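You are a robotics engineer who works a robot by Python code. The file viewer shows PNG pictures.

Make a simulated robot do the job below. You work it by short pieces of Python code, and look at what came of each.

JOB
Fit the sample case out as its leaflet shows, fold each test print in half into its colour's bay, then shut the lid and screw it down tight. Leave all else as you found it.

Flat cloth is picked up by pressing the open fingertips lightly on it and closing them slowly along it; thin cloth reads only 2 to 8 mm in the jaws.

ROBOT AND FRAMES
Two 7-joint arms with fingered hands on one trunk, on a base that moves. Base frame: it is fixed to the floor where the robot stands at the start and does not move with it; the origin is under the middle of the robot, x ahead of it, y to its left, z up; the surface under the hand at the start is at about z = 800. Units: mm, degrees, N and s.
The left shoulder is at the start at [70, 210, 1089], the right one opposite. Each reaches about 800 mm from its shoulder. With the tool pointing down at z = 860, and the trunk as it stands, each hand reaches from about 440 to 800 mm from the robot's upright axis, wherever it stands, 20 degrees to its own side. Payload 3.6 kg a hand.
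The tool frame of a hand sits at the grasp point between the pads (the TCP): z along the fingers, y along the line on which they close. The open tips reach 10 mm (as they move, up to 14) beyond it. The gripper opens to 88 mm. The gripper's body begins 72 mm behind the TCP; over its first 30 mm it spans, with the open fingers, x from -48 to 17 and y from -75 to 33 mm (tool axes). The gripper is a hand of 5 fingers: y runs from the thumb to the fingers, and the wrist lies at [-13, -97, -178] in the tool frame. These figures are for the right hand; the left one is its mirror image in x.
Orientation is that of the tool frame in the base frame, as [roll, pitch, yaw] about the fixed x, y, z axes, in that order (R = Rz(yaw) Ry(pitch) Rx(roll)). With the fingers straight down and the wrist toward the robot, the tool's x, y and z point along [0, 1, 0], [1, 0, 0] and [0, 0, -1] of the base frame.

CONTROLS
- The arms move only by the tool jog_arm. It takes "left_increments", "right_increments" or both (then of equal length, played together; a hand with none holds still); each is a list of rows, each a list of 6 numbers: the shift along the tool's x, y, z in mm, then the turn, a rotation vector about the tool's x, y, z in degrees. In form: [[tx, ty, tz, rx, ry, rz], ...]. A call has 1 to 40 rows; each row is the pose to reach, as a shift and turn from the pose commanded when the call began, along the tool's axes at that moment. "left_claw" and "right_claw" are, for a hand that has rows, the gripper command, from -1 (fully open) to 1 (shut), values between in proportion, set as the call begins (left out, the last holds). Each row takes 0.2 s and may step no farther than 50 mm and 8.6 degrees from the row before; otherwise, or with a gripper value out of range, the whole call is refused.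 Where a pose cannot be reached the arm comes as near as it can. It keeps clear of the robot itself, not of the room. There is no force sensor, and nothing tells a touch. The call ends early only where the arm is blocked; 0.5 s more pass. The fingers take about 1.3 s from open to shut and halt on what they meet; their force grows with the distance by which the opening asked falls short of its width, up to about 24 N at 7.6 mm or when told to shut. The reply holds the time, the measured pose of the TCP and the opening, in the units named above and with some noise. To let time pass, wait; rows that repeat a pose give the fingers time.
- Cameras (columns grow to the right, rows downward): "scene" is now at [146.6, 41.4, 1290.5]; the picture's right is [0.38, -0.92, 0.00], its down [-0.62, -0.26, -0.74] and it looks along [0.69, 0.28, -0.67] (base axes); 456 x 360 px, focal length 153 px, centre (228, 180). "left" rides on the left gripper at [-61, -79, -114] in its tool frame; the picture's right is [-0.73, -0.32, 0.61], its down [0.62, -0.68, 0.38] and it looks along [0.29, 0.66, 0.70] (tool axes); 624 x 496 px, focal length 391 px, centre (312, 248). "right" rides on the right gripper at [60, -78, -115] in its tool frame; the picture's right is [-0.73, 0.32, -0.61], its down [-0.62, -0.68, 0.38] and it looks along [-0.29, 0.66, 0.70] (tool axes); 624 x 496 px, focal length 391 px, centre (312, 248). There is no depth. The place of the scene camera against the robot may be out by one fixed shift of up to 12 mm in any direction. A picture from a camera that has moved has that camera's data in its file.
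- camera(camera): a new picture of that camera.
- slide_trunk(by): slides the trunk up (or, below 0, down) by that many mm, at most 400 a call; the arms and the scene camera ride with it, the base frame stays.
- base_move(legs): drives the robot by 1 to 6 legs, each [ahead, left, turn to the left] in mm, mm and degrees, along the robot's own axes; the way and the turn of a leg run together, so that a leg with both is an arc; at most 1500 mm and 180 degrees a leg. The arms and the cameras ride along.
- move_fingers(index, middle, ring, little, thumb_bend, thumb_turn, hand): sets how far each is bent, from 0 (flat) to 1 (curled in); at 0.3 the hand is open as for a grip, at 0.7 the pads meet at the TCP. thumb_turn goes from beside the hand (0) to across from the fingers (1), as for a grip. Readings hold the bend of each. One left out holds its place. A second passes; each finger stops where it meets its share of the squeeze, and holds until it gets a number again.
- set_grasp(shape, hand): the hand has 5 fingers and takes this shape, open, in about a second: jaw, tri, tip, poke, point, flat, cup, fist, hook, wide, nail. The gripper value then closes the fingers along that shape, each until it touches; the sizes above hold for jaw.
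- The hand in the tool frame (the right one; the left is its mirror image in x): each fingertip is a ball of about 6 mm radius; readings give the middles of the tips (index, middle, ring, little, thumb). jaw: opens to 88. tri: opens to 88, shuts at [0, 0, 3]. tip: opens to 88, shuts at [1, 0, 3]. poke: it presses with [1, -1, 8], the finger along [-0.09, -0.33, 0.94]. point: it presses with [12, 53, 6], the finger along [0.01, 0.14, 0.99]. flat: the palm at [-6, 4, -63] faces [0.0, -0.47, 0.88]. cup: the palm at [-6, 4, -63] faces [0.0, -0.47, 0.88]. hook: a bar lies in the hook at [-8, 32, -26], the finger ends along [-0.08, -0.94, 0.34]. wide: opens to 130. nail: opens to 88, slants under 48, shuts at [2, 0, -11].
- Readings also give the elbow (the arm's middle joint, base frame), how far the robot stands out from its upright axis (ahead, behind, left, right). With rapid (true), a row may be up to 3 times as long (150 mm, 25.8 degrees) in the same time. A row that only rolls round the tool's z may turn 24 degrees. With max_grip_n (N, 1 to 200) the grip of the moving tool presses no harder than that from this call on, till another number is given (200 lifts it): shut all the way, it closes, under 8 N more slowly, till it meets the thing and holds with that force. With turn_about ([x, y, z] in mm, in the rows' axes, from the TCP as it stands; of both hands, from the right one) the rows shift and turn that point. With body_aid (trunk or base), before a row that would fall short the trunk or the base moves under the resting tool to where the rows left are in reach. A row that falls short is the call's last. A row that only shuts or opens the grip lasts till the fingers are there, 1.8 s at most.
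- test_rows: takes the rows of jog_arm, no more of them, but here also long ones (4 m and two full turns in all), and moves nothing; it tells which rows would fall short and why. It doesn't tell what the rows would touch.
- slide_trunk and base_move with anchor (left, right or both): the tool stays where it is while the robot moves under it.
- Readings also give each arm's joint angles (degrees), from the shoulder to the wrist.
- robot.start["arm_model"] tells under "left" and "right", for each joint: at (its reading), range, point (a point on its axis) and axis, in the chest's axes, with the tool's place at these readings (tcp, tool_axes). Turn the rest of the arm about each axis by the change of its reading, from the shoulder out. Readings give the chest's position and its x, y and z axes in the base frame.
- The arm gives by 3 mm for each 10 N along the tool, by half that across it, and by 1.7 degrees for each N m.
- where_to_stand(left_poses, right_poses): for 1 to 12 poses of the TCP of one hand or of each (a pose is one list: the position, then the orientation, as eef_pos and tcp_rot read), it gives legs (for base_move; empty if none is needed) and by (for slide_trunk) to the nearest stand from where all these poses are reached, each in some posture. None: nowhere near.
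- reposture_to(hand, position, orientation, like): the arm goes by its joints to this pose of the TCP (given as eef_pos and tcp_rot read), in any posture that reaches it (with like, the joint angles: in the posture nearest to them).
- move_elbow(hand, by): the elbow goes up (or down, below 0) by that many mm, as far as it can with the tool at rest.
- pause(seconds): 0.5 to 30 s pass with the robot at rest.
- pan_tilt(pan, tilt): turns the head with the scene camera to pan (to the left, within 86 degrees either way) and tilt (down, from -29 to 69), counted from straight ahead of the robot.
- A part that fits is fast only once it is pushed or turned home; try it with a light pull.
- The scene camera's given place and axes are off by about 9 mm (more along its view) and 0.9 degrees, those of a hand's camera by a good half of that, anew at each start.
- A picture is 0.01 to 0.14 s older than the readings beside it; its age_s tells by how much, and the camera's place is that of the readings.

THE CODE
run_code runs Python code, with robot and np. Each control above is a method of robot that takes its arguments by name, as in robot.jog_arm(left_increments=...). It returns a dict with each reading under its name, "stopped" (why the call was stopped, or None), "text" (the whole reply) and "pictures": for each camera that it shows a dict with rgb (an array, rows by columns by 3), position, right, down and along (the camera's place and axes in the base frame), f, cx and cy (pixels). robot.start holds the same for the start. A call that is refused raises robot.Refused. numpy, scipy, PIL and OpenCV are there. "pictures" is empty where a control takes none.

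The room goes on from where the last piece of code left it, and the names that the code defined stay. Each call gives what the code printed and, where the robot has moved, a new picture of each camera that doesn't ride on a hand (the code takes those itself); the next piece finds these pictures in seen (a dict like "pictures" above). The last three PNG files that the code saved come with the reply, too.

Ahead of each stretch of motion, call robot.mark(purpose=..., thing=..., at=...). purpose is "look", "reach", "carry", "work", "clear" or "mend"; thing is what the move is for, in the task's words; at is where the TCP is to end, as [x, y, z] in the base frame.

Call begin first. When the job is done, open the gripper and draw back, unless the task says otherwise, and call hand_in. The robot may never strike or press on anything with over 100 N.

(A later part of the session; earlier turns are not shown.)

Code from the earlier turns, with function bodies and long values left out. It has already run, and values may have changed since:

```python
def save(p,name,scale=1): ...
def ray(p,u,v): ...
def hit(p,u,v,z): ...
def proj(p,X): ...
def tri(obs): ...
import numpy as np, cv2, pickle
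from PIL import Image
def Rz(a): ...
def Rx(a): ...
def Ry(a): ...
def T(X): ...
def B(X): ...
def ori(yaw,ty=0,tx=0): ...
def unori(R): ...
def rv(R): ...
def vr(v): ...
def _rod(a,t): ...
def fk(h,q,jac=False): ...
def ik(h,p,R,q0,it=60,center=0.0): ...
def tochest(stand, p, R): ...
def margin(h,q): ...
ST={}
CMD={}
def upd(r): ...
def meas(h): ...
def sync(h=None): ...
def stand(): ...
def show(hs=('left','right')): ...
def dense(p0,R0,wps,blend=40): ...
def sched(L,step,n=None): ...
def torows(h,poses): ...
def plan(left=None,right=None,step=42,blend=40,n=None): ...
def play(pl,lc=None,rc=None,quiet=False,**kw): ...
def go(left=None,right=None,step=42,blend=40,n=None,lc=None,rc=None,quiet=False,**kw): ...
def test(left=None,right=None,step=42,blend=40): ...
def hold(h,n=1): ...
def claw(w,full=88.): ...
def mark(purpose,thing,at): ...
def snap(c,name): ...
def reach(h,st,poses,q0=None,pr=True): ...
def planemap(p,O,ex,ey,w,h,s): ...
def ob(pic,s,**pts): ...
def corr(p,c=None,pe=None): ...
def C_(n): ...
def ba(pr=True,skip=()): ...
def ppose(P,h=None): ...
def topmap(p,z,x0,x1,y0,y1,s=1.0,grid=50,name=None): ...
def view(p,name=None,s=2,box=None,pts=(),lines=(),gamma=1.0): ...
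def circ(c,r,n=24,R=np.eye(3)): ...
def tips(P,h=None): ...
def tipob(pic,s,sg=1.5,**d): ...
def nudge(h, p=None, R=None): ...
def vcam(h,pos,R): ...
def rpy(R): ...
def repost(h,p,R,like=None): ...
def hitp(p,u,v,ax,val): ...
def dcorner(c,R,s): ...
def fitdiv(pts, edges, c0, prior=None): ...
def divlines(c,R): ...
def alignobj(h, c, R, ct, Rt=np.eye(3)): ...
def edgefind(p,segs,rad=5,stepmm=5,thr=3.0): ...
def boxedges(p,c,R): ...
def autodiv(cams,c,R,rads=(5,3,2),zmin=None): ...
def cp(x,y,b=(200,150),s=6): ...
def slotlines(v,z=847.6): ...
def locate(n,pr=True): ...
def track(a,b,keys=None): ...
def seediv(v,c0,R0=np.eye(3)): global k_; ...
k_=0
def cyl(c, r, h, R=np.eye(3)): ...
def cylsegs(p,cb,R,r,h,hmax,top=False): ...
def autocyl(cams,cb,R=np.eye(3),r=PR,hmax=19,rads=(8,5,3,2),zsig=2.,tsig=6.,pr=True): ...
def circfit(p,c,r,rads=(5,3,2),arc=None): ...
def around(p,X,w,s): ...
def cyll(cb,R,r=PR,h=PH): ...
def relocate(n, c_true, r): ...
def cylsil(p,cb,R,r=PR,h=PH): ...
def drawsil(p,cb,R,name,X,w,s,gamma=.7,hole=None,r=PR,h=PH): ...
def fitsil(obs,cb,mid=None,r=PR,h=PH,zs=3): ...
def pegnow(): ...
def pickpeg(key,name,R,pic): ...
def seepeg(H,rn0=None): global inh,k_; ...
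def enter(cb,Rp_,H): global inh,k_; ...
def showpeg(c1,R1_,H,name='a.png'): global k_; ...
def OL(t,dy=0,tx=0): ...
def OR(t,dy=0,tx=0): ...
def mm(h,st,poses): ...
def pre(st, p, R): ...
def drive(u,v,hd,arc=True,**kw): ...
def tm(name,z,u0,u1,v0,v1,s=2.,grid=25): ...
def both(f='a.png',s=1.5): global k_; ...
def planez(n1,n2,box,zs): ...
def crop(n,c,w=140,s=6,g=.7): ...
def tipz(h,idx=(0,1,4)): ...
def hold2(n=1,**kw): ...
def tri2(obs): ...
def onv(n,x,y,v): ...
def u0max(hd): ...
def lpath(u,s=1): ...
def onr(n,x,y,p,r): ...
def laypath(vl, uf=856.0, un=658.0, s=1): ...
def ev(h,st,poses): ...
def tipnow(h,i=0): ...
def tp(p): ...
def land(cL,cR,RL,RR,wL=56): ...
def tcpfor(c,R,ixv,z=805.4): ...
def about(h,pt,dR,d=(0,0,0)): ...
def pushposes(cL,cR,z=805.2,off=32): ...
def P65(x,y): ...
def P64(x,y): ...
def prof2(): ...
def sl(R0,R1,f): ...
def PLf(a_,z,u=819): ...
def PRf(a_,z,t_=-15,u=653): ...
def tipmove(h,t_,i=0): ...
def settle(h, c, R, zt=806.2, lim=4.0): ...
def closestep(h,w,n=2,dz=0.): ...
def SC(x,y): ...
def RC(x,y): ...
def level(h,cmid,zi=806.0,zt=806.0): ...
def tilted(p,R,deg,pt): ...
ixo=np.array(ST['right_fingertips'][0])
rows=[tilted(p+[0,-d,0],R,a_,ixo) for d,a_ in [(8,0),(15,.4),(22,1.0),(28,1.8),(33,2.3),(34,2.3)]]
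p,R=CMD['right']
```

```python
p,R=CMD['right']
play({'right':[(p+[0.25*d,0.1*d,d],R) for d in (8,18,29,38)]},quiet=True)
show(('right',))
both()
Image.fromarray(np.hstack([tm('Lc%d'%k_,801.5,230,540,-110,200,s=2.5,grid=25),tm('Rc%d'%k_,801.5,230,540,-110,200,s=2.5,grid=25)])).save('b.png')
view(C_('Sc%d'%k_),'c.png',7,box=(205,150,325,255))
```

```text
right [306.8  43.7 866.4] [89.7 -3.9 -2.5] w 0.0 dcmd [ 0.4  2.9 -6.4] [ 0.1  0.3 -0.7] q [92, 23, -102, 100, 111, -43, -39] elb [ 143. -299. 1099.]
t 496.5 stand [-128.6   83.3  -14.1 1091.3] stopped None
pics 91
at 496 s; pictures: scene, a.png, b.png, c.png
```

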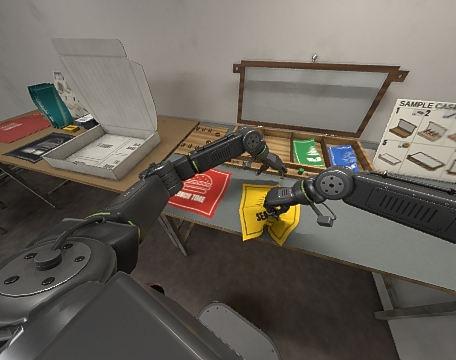

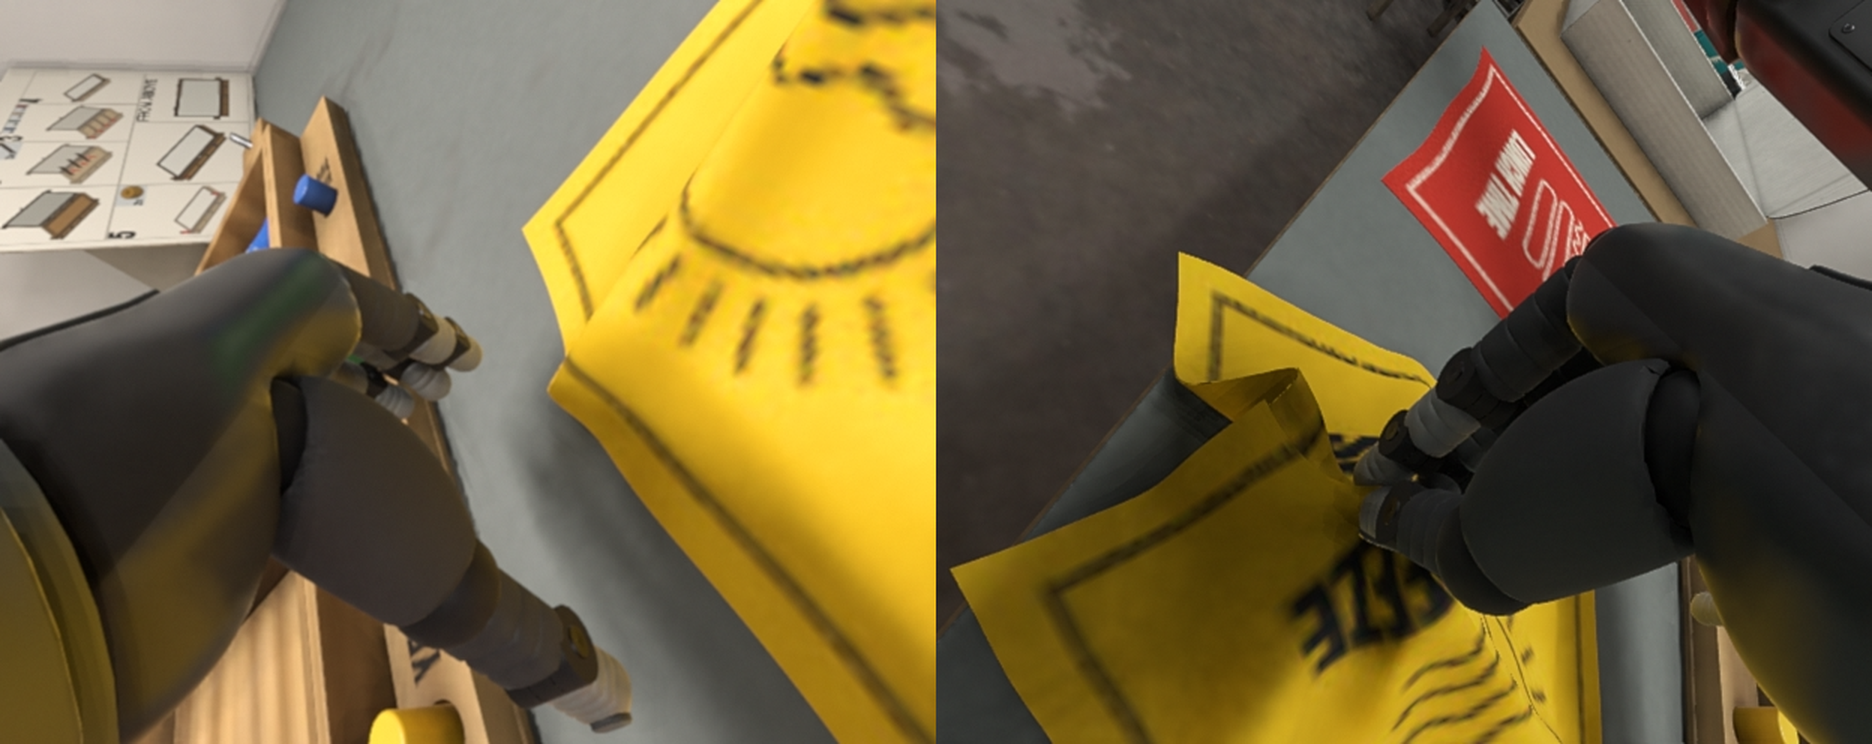

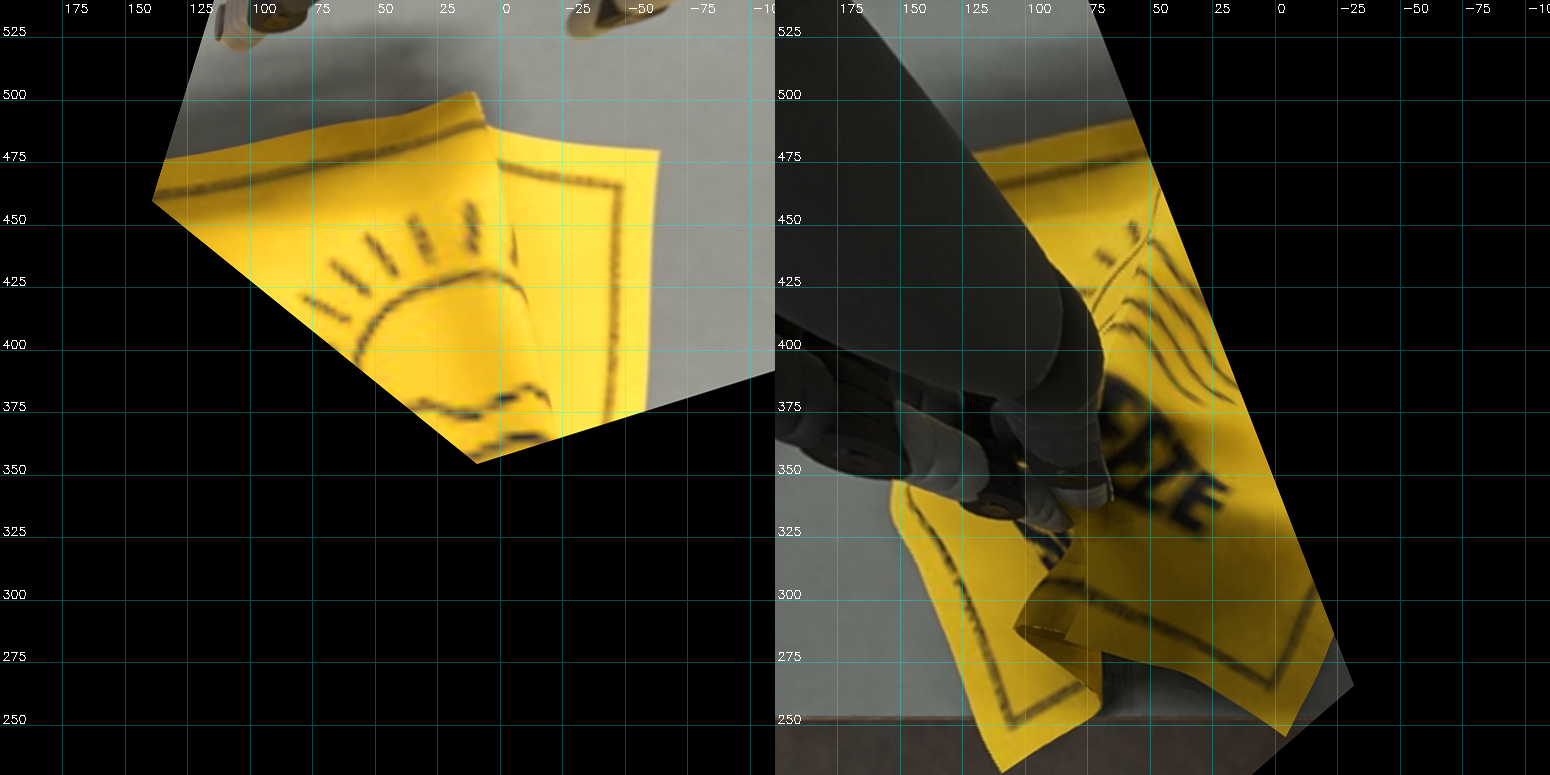

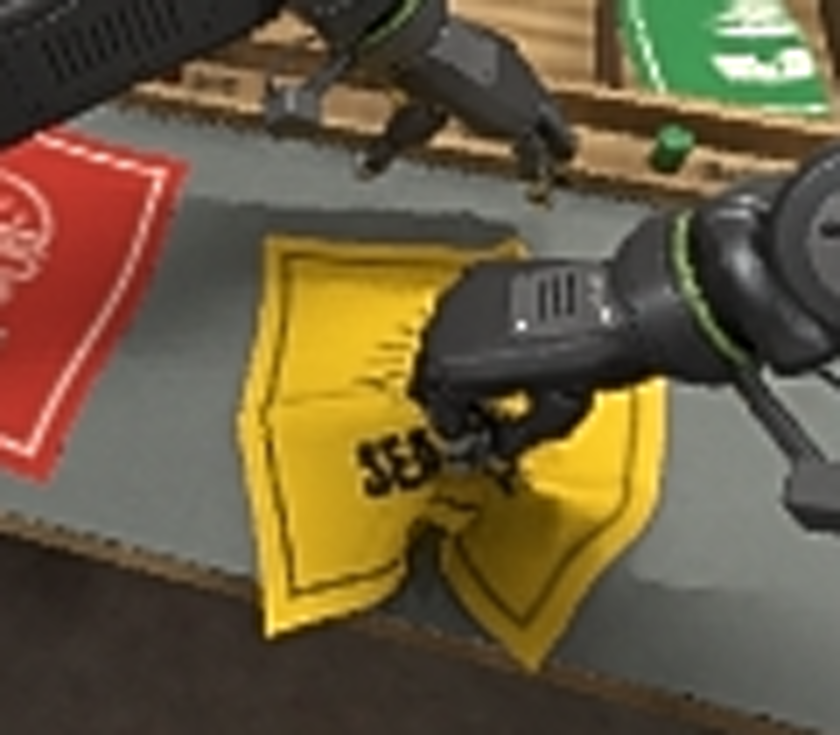

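```python
Rr=OL(12,8,-1)
mark('reach','yellow print',[448,45,813])
oL=CMD['left'][0]-meas('left')[0]
go(left=[(np.array([452,28,852.])+oL,Rr)],lc=claw(54),step=24)
print(tipz('left',(0,1,2,4)))
both()
view(C_('Lc%d'%k_),'b.png',3,box=(280,0,624,496),gamma=1.3)
view(C_('Lc91'),'c.png',3,box=(320,0,624,400),gamma=1.3)
```

```text
left [453.7  30.  852.3] [-82.5  12.1  -1. ] w 54.6 dcmd [-0.4  8.1 -2.4] [ 0.  -0.1 -0.5] q [59, 34, -56, 93, 69, -65, -26] elb [253. 361. 967.]
t 498.6 stand [-128.7   83.1  -14.1 1091.3] stopped None
[[453.4, -3.5, 847.6], [467.2, -1.7, 852.1], [480.4, 0.5, 857.4], [450.1, 63.5, 849.1]]
pics 92
at 499 s; pictures: scene, a.png, b.png, c.png
```

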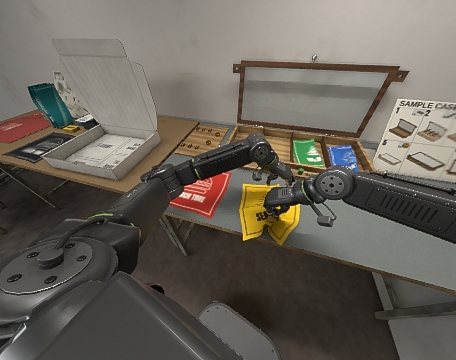

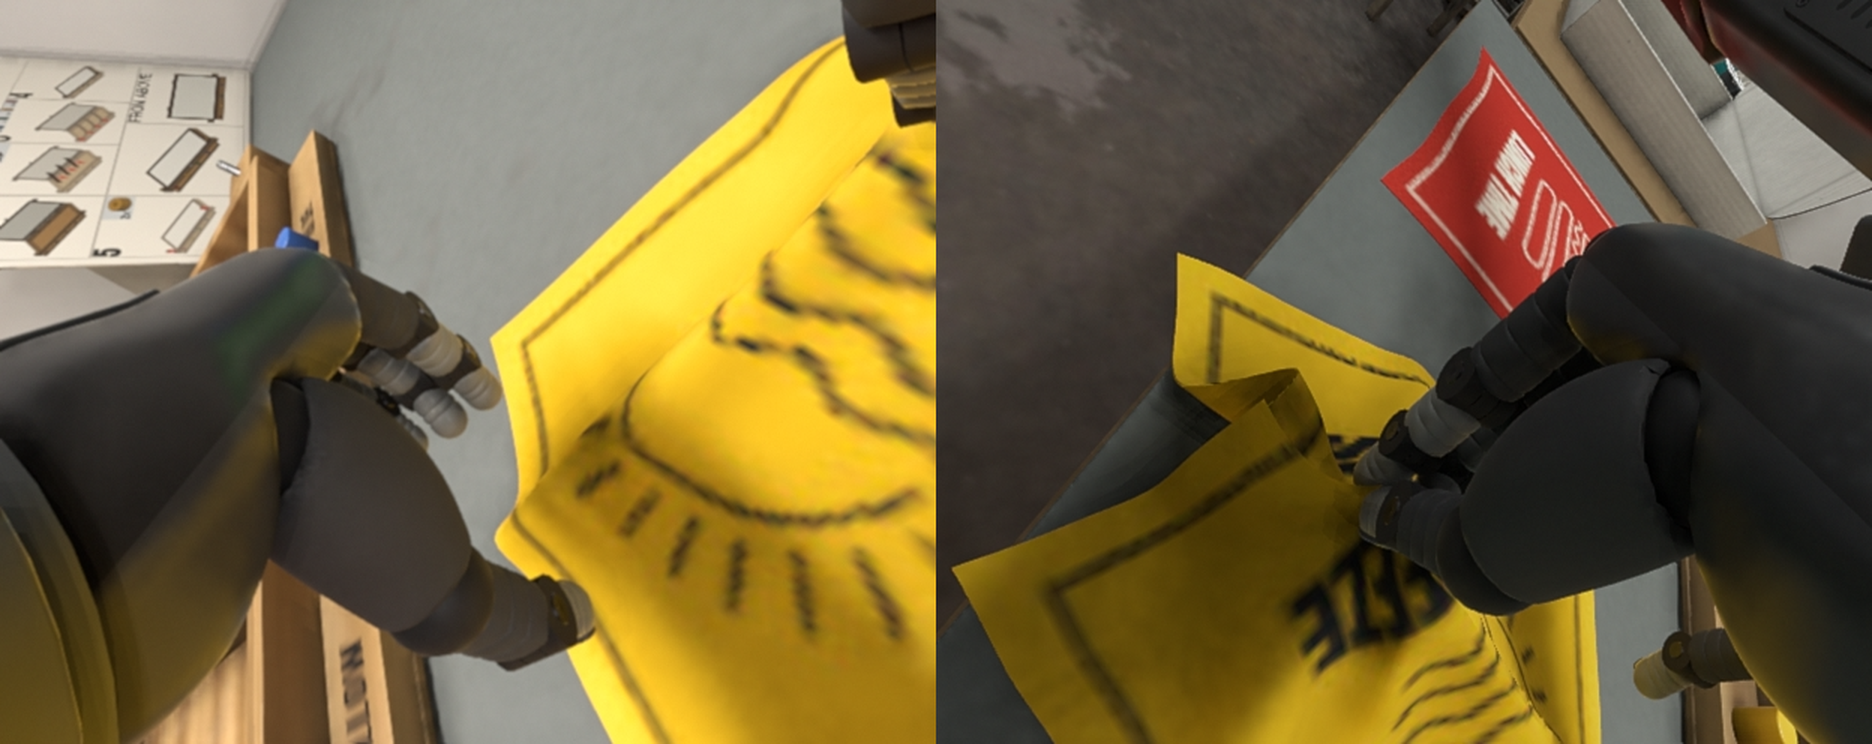

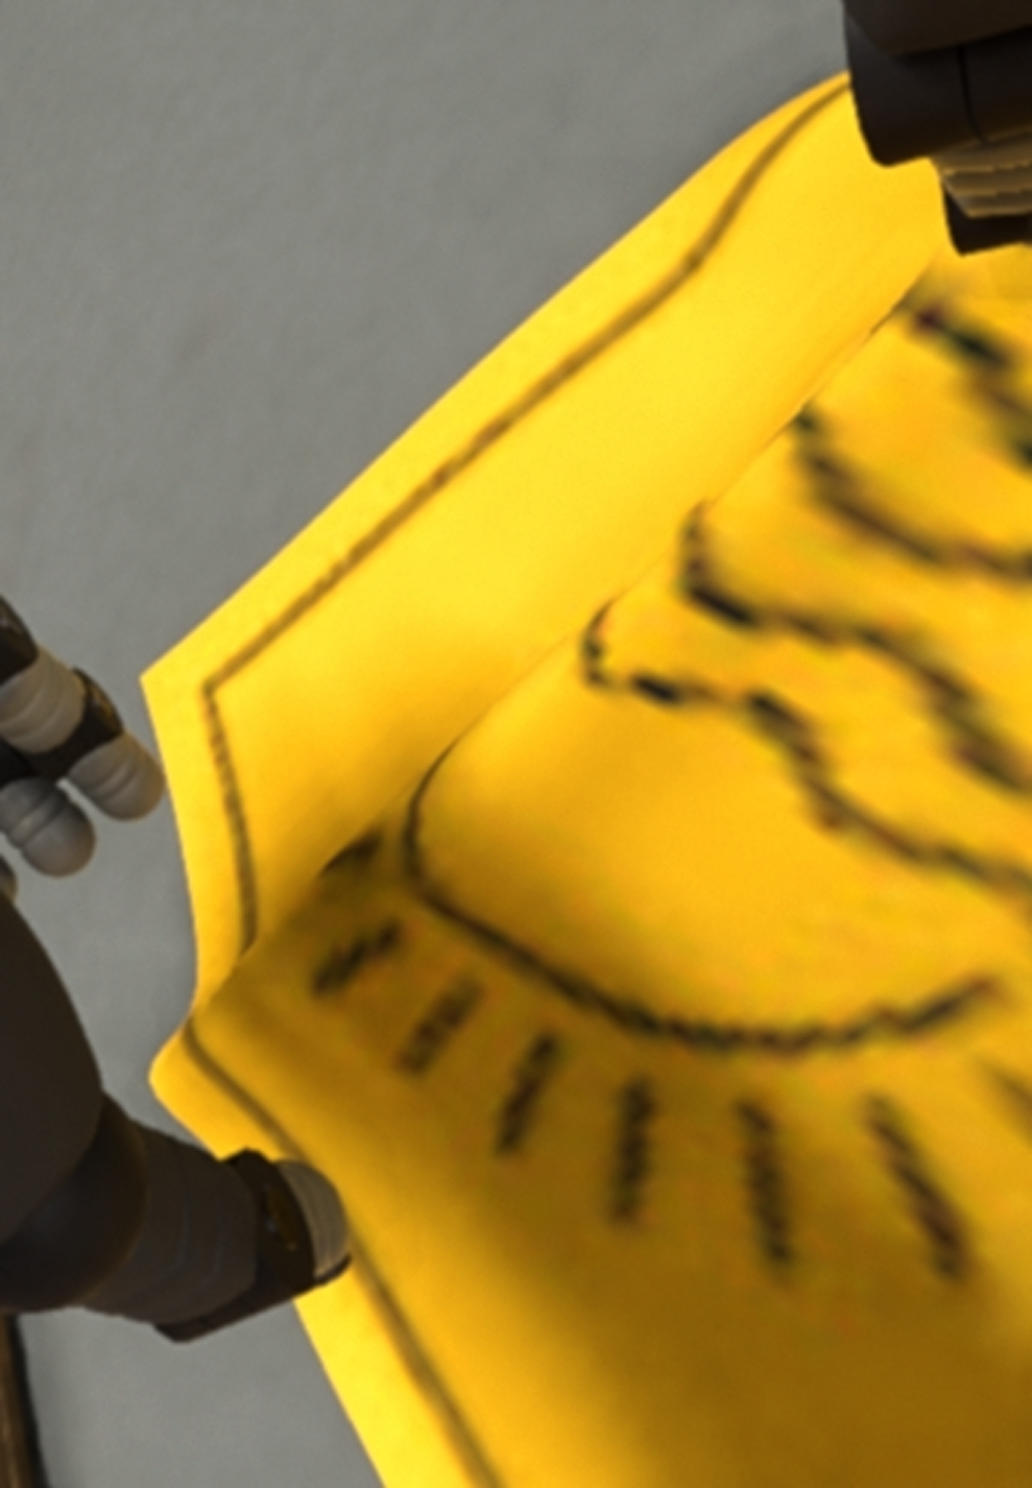

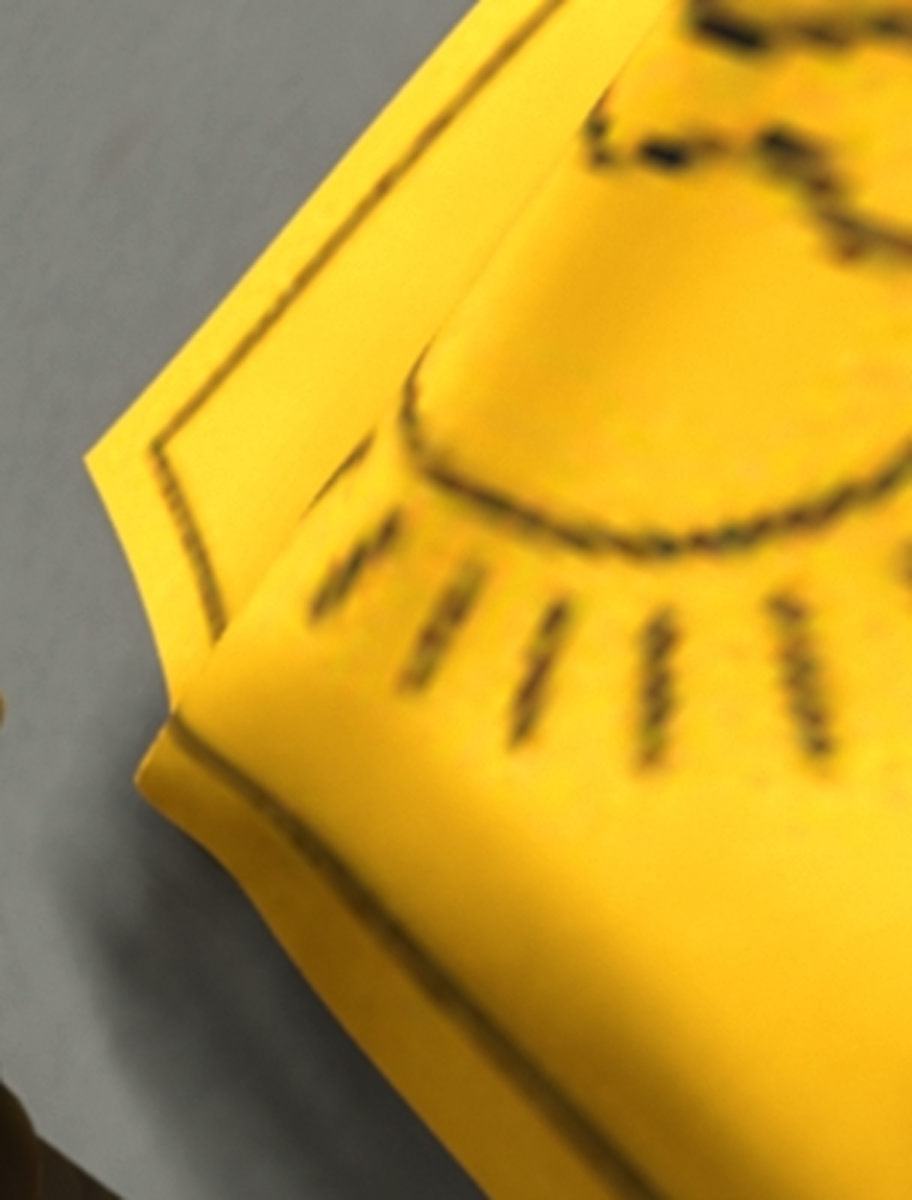

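```python
def A(x,y): return ('Lc92',(280+x/3,y/3))
def Bq(x,y): return ('Lc91',(320+x/3,y/3))
for k,(a,b) in {'r7tip':((318,990),(313,615)),'r7base':((395,932),(397,518)),'r6tip':((410,1065),(410,685)),'r6base':((470,988),(475,572)),'r5tip':((505,1150),(518,742)),'r5base':((545,1043),(560,605)),'r4tip':((625,1218),(650,762)),'r4base':((638,1085),(660,615)),'r3tip':((780,1260),(820,752)),'r3base':((752,1108),(785,602)),'w1':((655,690),(665,155)),'w1b':((830,815),(848,250)),'w1c':((595,670),(600,150)),'edge':((150,1078),(135,778)),'corner':((142,678),(85,457))}.items():
    print(k,np.round(tri2([A(*a),Bq(*b)]),1))
c=C_('Sc91')
for x,y in [(265,238),(240,420)]: print(hit(c,205+x/7,150+y/7,801.5))
print(hit(c,205+668/7,150+420/7,801.5))
```

```text
r7tip [451.8  30.1 822.9]
r7base [434.1  32.2 827.6]
r6tip [450.1  41.2 810.5]
r6base [432.9  39.7 817.7]
r5tip [444.5  55.9 805.8]
r5base [428.5  49.5 814.1]
r4tip [433.8  69.1 805.5]
r4base [421.4  58.4 812.1]
r3tip [420.2  79.1 803.6]
r3base [411.8  65.6 810. ]
w1 [388.3  32.6 839.1]
w1b [384.5  48.2 826.1]
w1c [391.5  28.  842. ]
edge [494.1  22.2 815.9]
corner [479.9 -65.5 800. ]
[470.67 165.76 801.5 ]
[337.26 149.99 801.5 ]
[398.85 -65.97 801.5 ]
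at 499 s; pictures: none, as the robot has not moved
```

```python
Rr=OL(12,3,-3.5)
p,R=nudge('left',[450,41,818.],Rr)
go(left=[(p+[0,-2,18],R),(p,R)],lc=-1,step=10,blend=4,quiet=True)
print(tipz('left',(0,1,4))); show(('left',))
```

```text
[[446.8, -9.5, 817.0], [461.7, -10.2, 818.9], [448.5, 89.5, 812.5]]
left [450.3  39.7 816.7] [-86.8  11.9  -3.2] w 86.4 dcmd [-0.1  6.8 -3.7] [ 0.3 -0.  -0.2] q [54, 36, -55, 91, 73, -60, -36] elb [239. 377. 950.]
t 500.4 stand [-128.8   83.2  -14.1 1091.3] stopped None
at 500 s; pictures: scene
```

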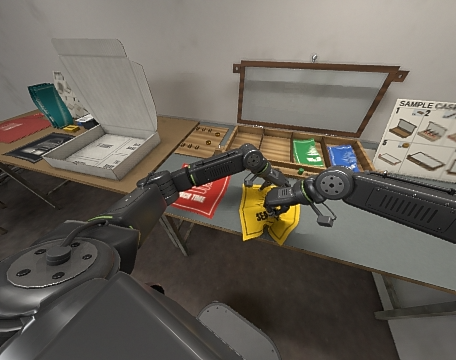

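```python
mark('work','yellow print',[450,17,810])
p,R=tipmove('left',[449,90,805.4],4)
play({'left':[(p+[0,0,2.5],R),(p,R)]+[(p+[0,-d,0],R) for d in (3,9,16,22,26)]},quiet=True)
print(tipz('left',(0,1,4))); show(('left',))
snap('left','La')
view(C_('La'),'a.png',2,gamma=1.2)
```

```text
[[447.1, -35.5, 811.2], [462.0, -36.2, 813.1], [448.7, 65.2, 806.8]]
left [450.6  13.7 810.9] [-86.8  11.8  -3.2] w 86.4 dcmd [-0.3  6.3 -2.4] [ 0.3  0.1 -0.2] q [55, 32, -57, 88, 71, -60, -35] elb [244. 353. 948.]
t 502.3 stand [-128.8   83.   -14.1 1091.3] stopped None
at 502 s; pictures: scene, a.png
```

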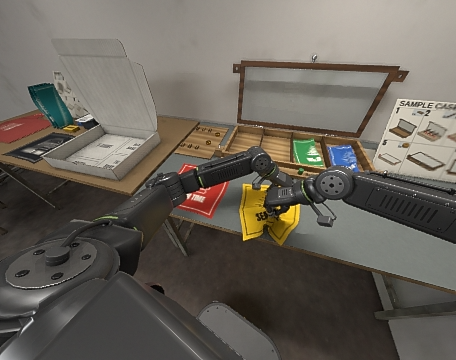

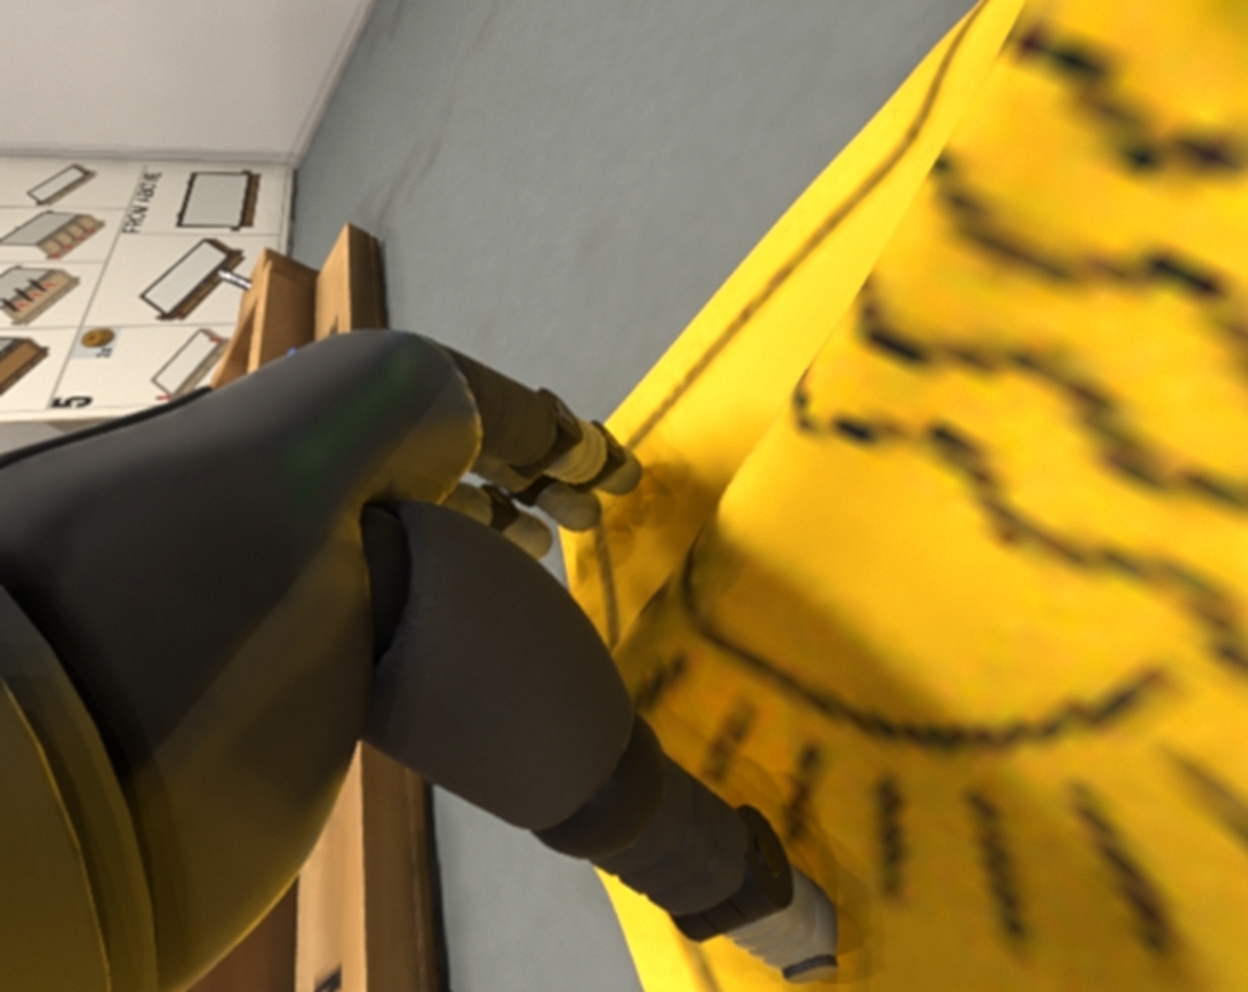

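```python
c=C_('La'); print(np.round(proj(c,np.array([[444.5,55.9,805.8],[433.8,69.1,805.5],[420.2,79.1,803.6],[434.1,32.2,827.6]]))*2))
mark('mend','yellow print',[452,108,813])
Rd=OL(12,3,5); ixo=np.array(ST['left_fingertips'][0]); oL=np.array([0,-6.5,3.2])
p,R=CMD['left']
go(left=[(p+[0,6,34],R),(np.array([450,50,846.])-Rd@ixo+oL,Rd),(np.array([449,88,834.])-Rd@ixo+oL,Rd),(np.array([448,92,814.])-Rd@ixo+oL,Rd)],step=30,blend=14,quiet=True)
print(tipz('left',(0,1,4)))
p,R=tipmove('left',[448,92,805.3])
play({'left':[(p+[0,0,2.5],R),(p,R)]+[(p+[0,-d,0],R) for d in (3,9,16,23,29,32)]},quiet=True)
print(tipz('left',(0,1,4))); show(('left',))
both()
view(C_('Sc%d'%k_),'c.png',7,box=(205,150,325,255))
```

```text
[[ 796.  855.]
 [ 889.  915.]
 [1018.  954.]
 [ 691.  669.]]
[[447.5, 93.8, 813.2], [462.4, 93.0, 815.0], [447.1, 194.0, 823.3]]
[[448.3, 57.9, 807.2], [461.9, 58.2, 809.8], [446.4, 157.1, 818.5]]
left [449.4 107.6 814.8] [-87.3  12.    5.2] w 86.5 dcmd [-1.2  7.1 -1. ] [ 0.2  0.  -0.3] q [55, 44, -56, 95, 74, -66, -36] elb [231. 410. 965.]
t 506.0 stand [-127.9   83.5  -14.1 1089.5] stopped None
pics 93
at 506 s; pictures: scene, a.png, c.png
```

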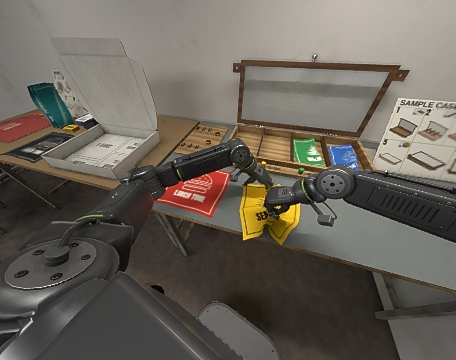

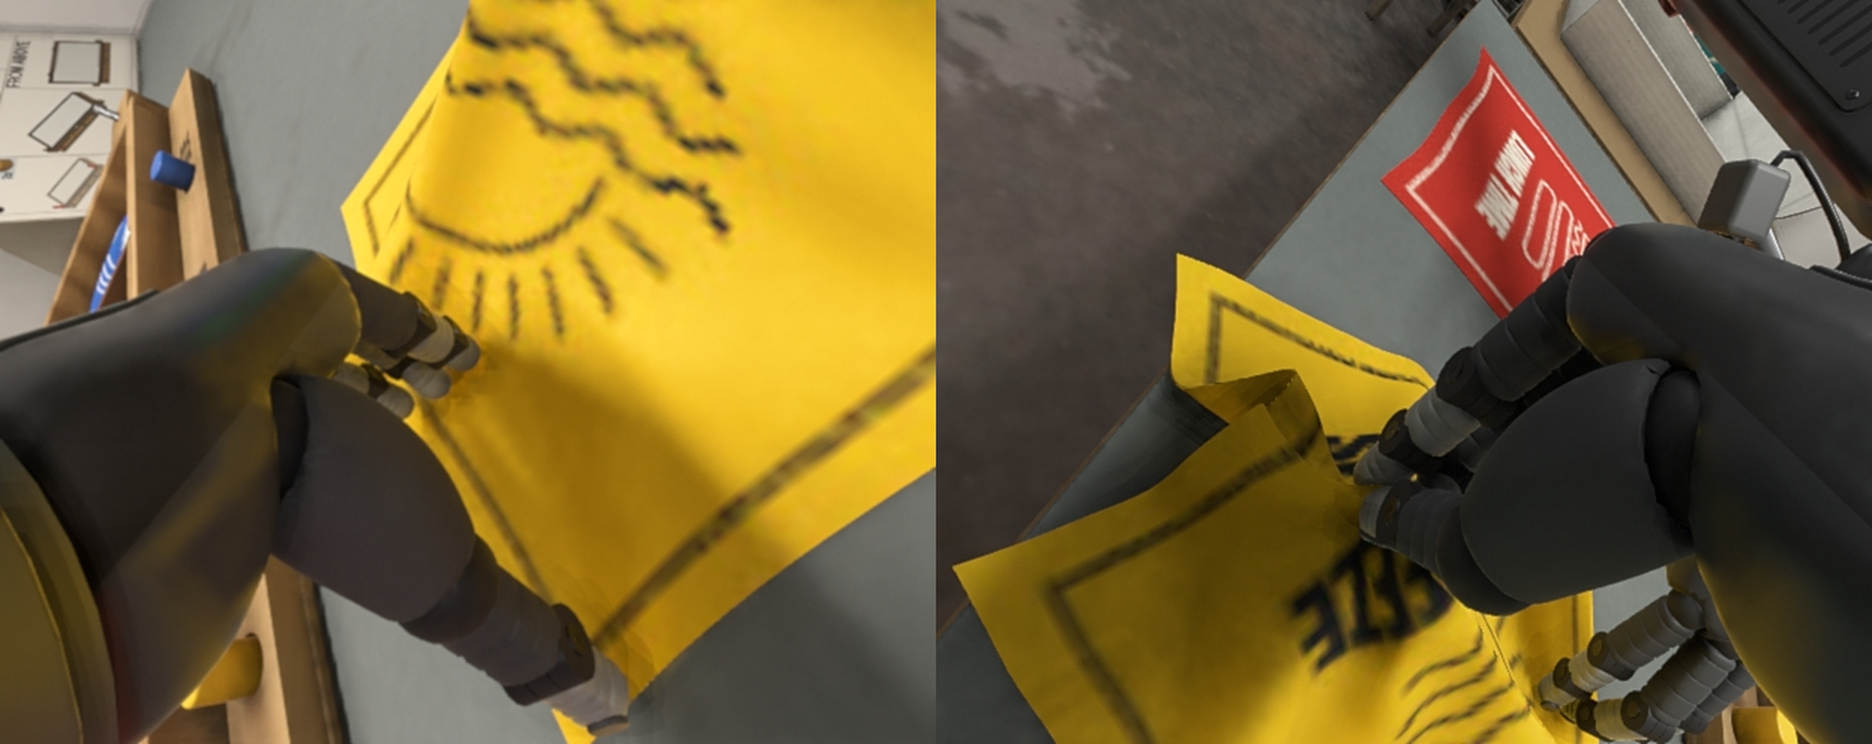

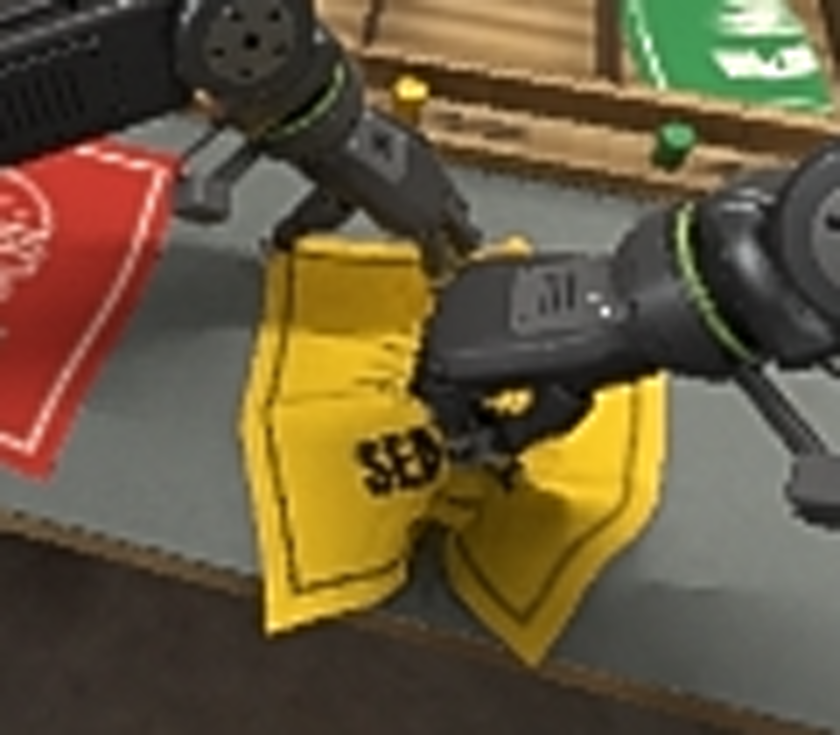

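```python
p,R=CMD['left']
play({'left':[(p+[0,4,5],R),(p+[0,20,7],R),(p+[0,32,3],R),(p+[0,33,-2.8],R)]},quiet=True)
print(tipz('left',(0,1,4)),ST['left_fingertips'][0]); show(('left',))
p,R=CMD['left']
play({'left':[(p+[0,-d,0],R) for d in (3,9,15)]},quiet=True)
print(tipz('left',(0,1,4)),ST['left_fingertips'][0]); show(('left',))
snap('left','La')
Image.fromarray(np.hstack([tm(n,803,360,520,-70,190,s=3.,grid=25) for n in ('Lc93','La')])).save('b.png')
```

```text
[[448.4, 92.1, 804.4], [461.4, 92.6, 807.6], [445.8, 191.6, 815.8]] [-4.5, 50.3, 2.8]
left [448.9 142.1 812.3] [-87.2  12.    4.9] w 87.9 dcmd [-1.8  8.5 -0.7] [-0.1 -0.  -0.2] q [53, 49, -54, 96, 77, -65, -40] elb [215. 437. 969.]
t 507.1 stand [-128.3   83.6  -14.1 1089.6] stopped None
[[448.6, 86.7, 804.3], [462.1, 80.7, 809.6], [446.6, 179.8, 817.1]] [-5.1, 44.0, 5.3]
left [449.6 130.3 813.9] [-87.2  12.1   4.5] w 87.1 dcmd [-1.  11.7  0.9] [-0.5 -0.1 -0.3] q [53, 47, -55, 96, 76, -65, -39] elb [222. 427. 967.]
t 508.2 stand [-129.8   84.5  -14.1 1089.7] stopped None
at 508 s; pictures: scene, b.png
```

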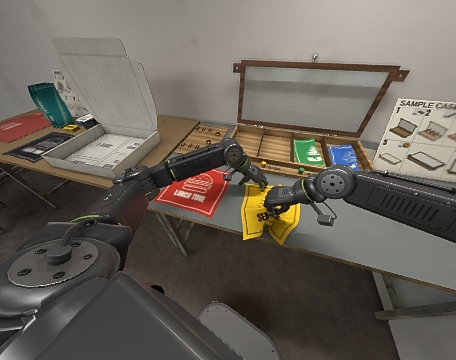

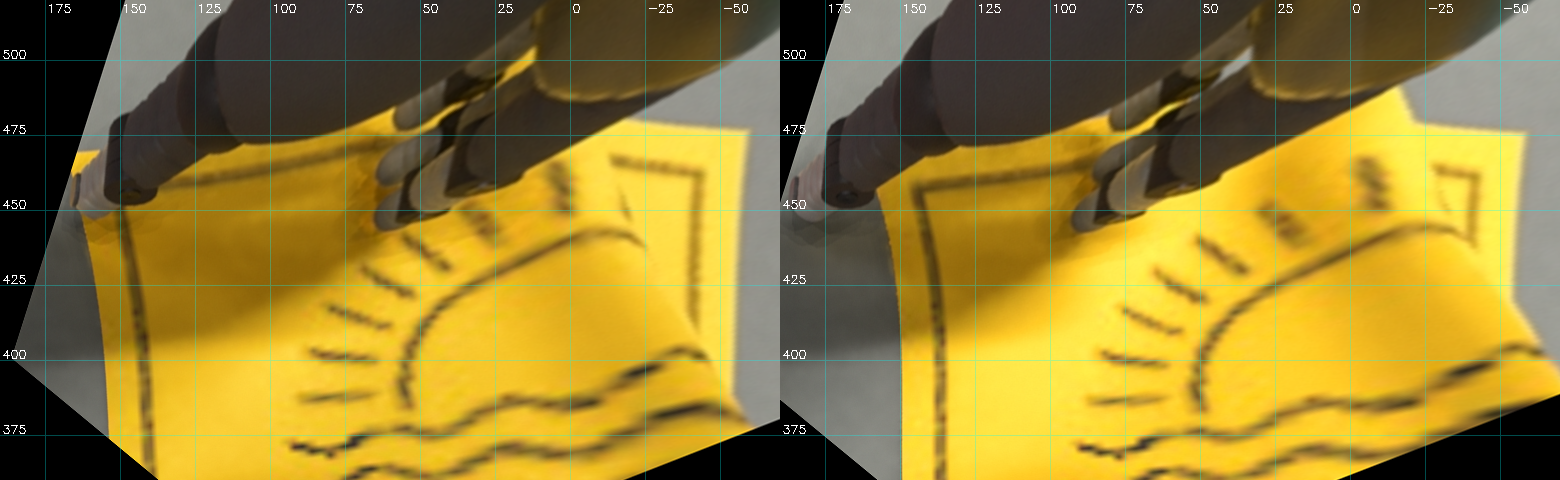

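```python
p,R=CMD['left']
play({'left':[(p+[0,-d,z_],R) for d,z_ in ((2,1.0),(8,1.3),(14,1.3),(19,1.3))]},quiet=True)
print(tipz('left',(0,1,4)),ST['left_fingertips'][0]); show(('left',))
snap('left','Lb')
Image.fromarray(np.hstack([tm(n,803,360,520,-70,190,s=3.,grid=25) for n in ('La','Lb')])).save('b.png')
view(C_('Lb'),'a.png',2,gamma=1.2)
```

```text
[[449.4, 62.7, 805.0], [461.9, 60.0, 807.7], [446.5, 159.0, 815.5]] [-3.7, 47.1, 2.7]
left [449.5 109.5 812.2] [-87.3  12.1   4.7] w 87.1 dcmd [-1.2  9.9 -2.1] [-0.3 -0.1 -0.4] q [54, 44, -56, 95, 74, -66, -37] elb [229. 410. 965.]
t 510.1 stand [-129.7   84.9  -14.1 1089.4] stopped None
at 510 s; pictures: scene, b.png, a.png
```

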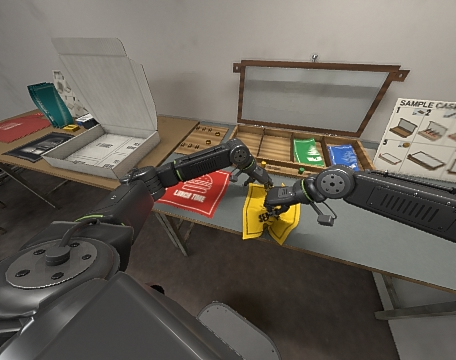

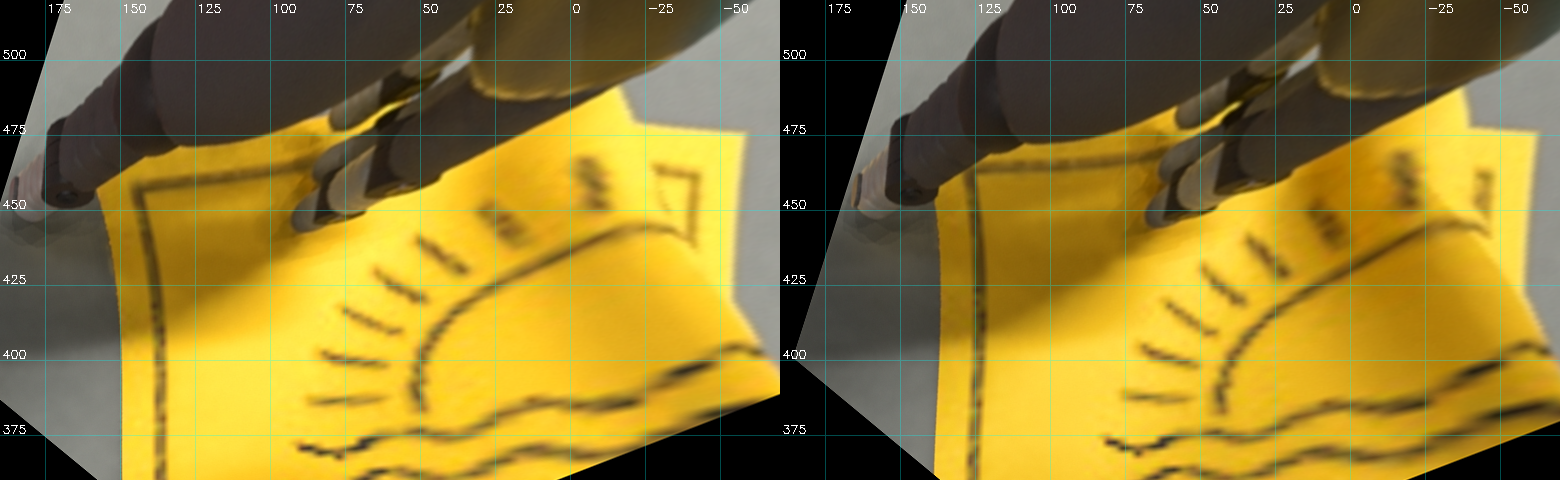

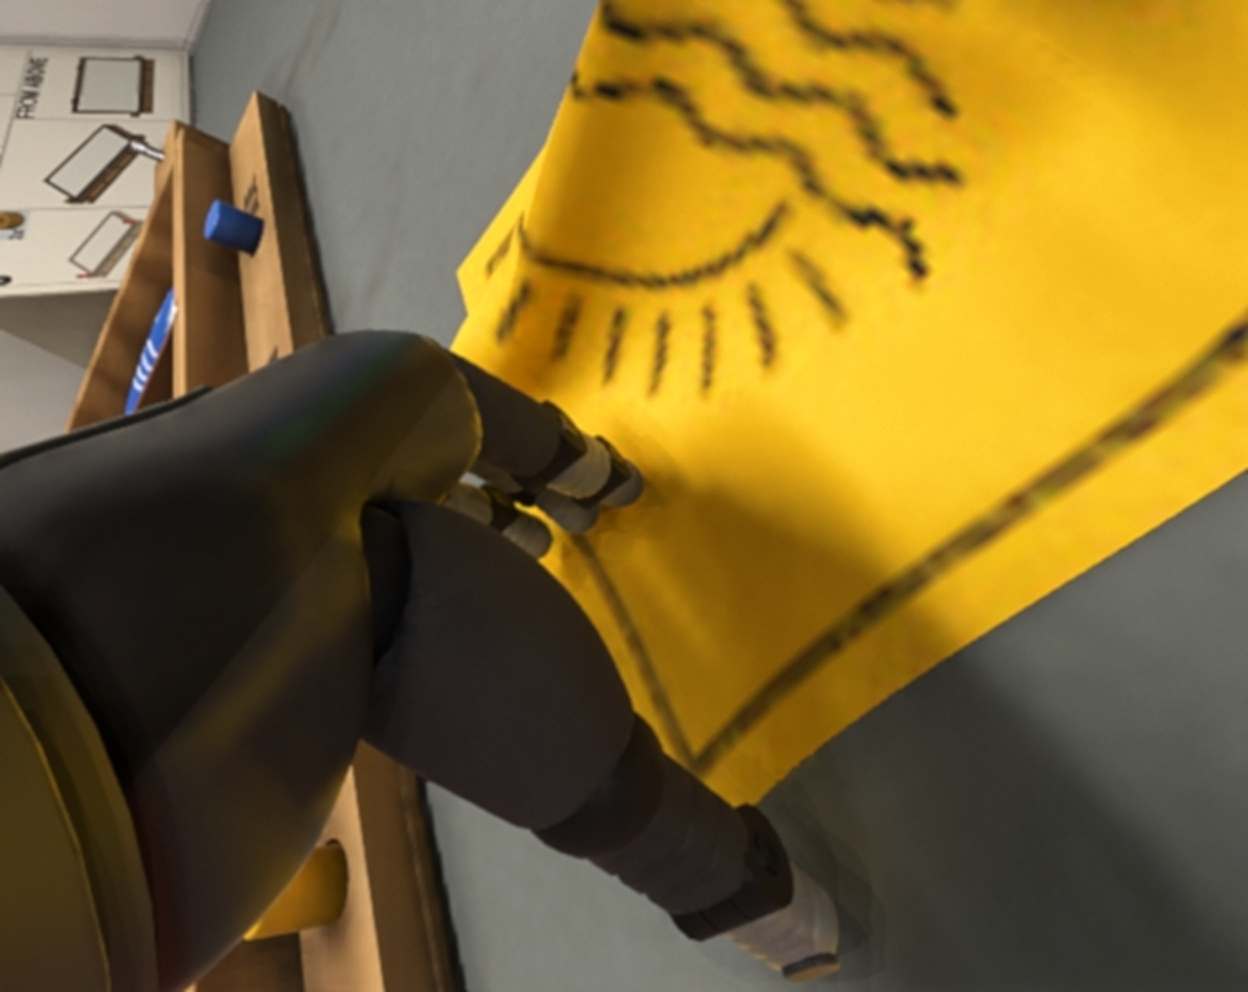

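```python
mark('reach','yellow print',[451,44,813])
Rr=OL(12,3,-0.5); oL=np.array([0,-7,3.0])
p,R=CMD['left']
go(left=[(p+[0,2,14],R),(np.array([451,85,853.])+oL,Rr),(np.array([451,24,850.])+oL,Rr)],lc=claw(66),step=30,blend=14,quiet=True)
snap('left','La')
view(C_('La'),'a.png',2,gamma=1.2)
print(tipz('left',(0,1,4)))
```

```text
[[448.1, -14.7, 844.5], [460.2, -13.0, 848.7], [447.8, 64.8, 847.5]]
at 512 s; pictures: scene, a.png
```

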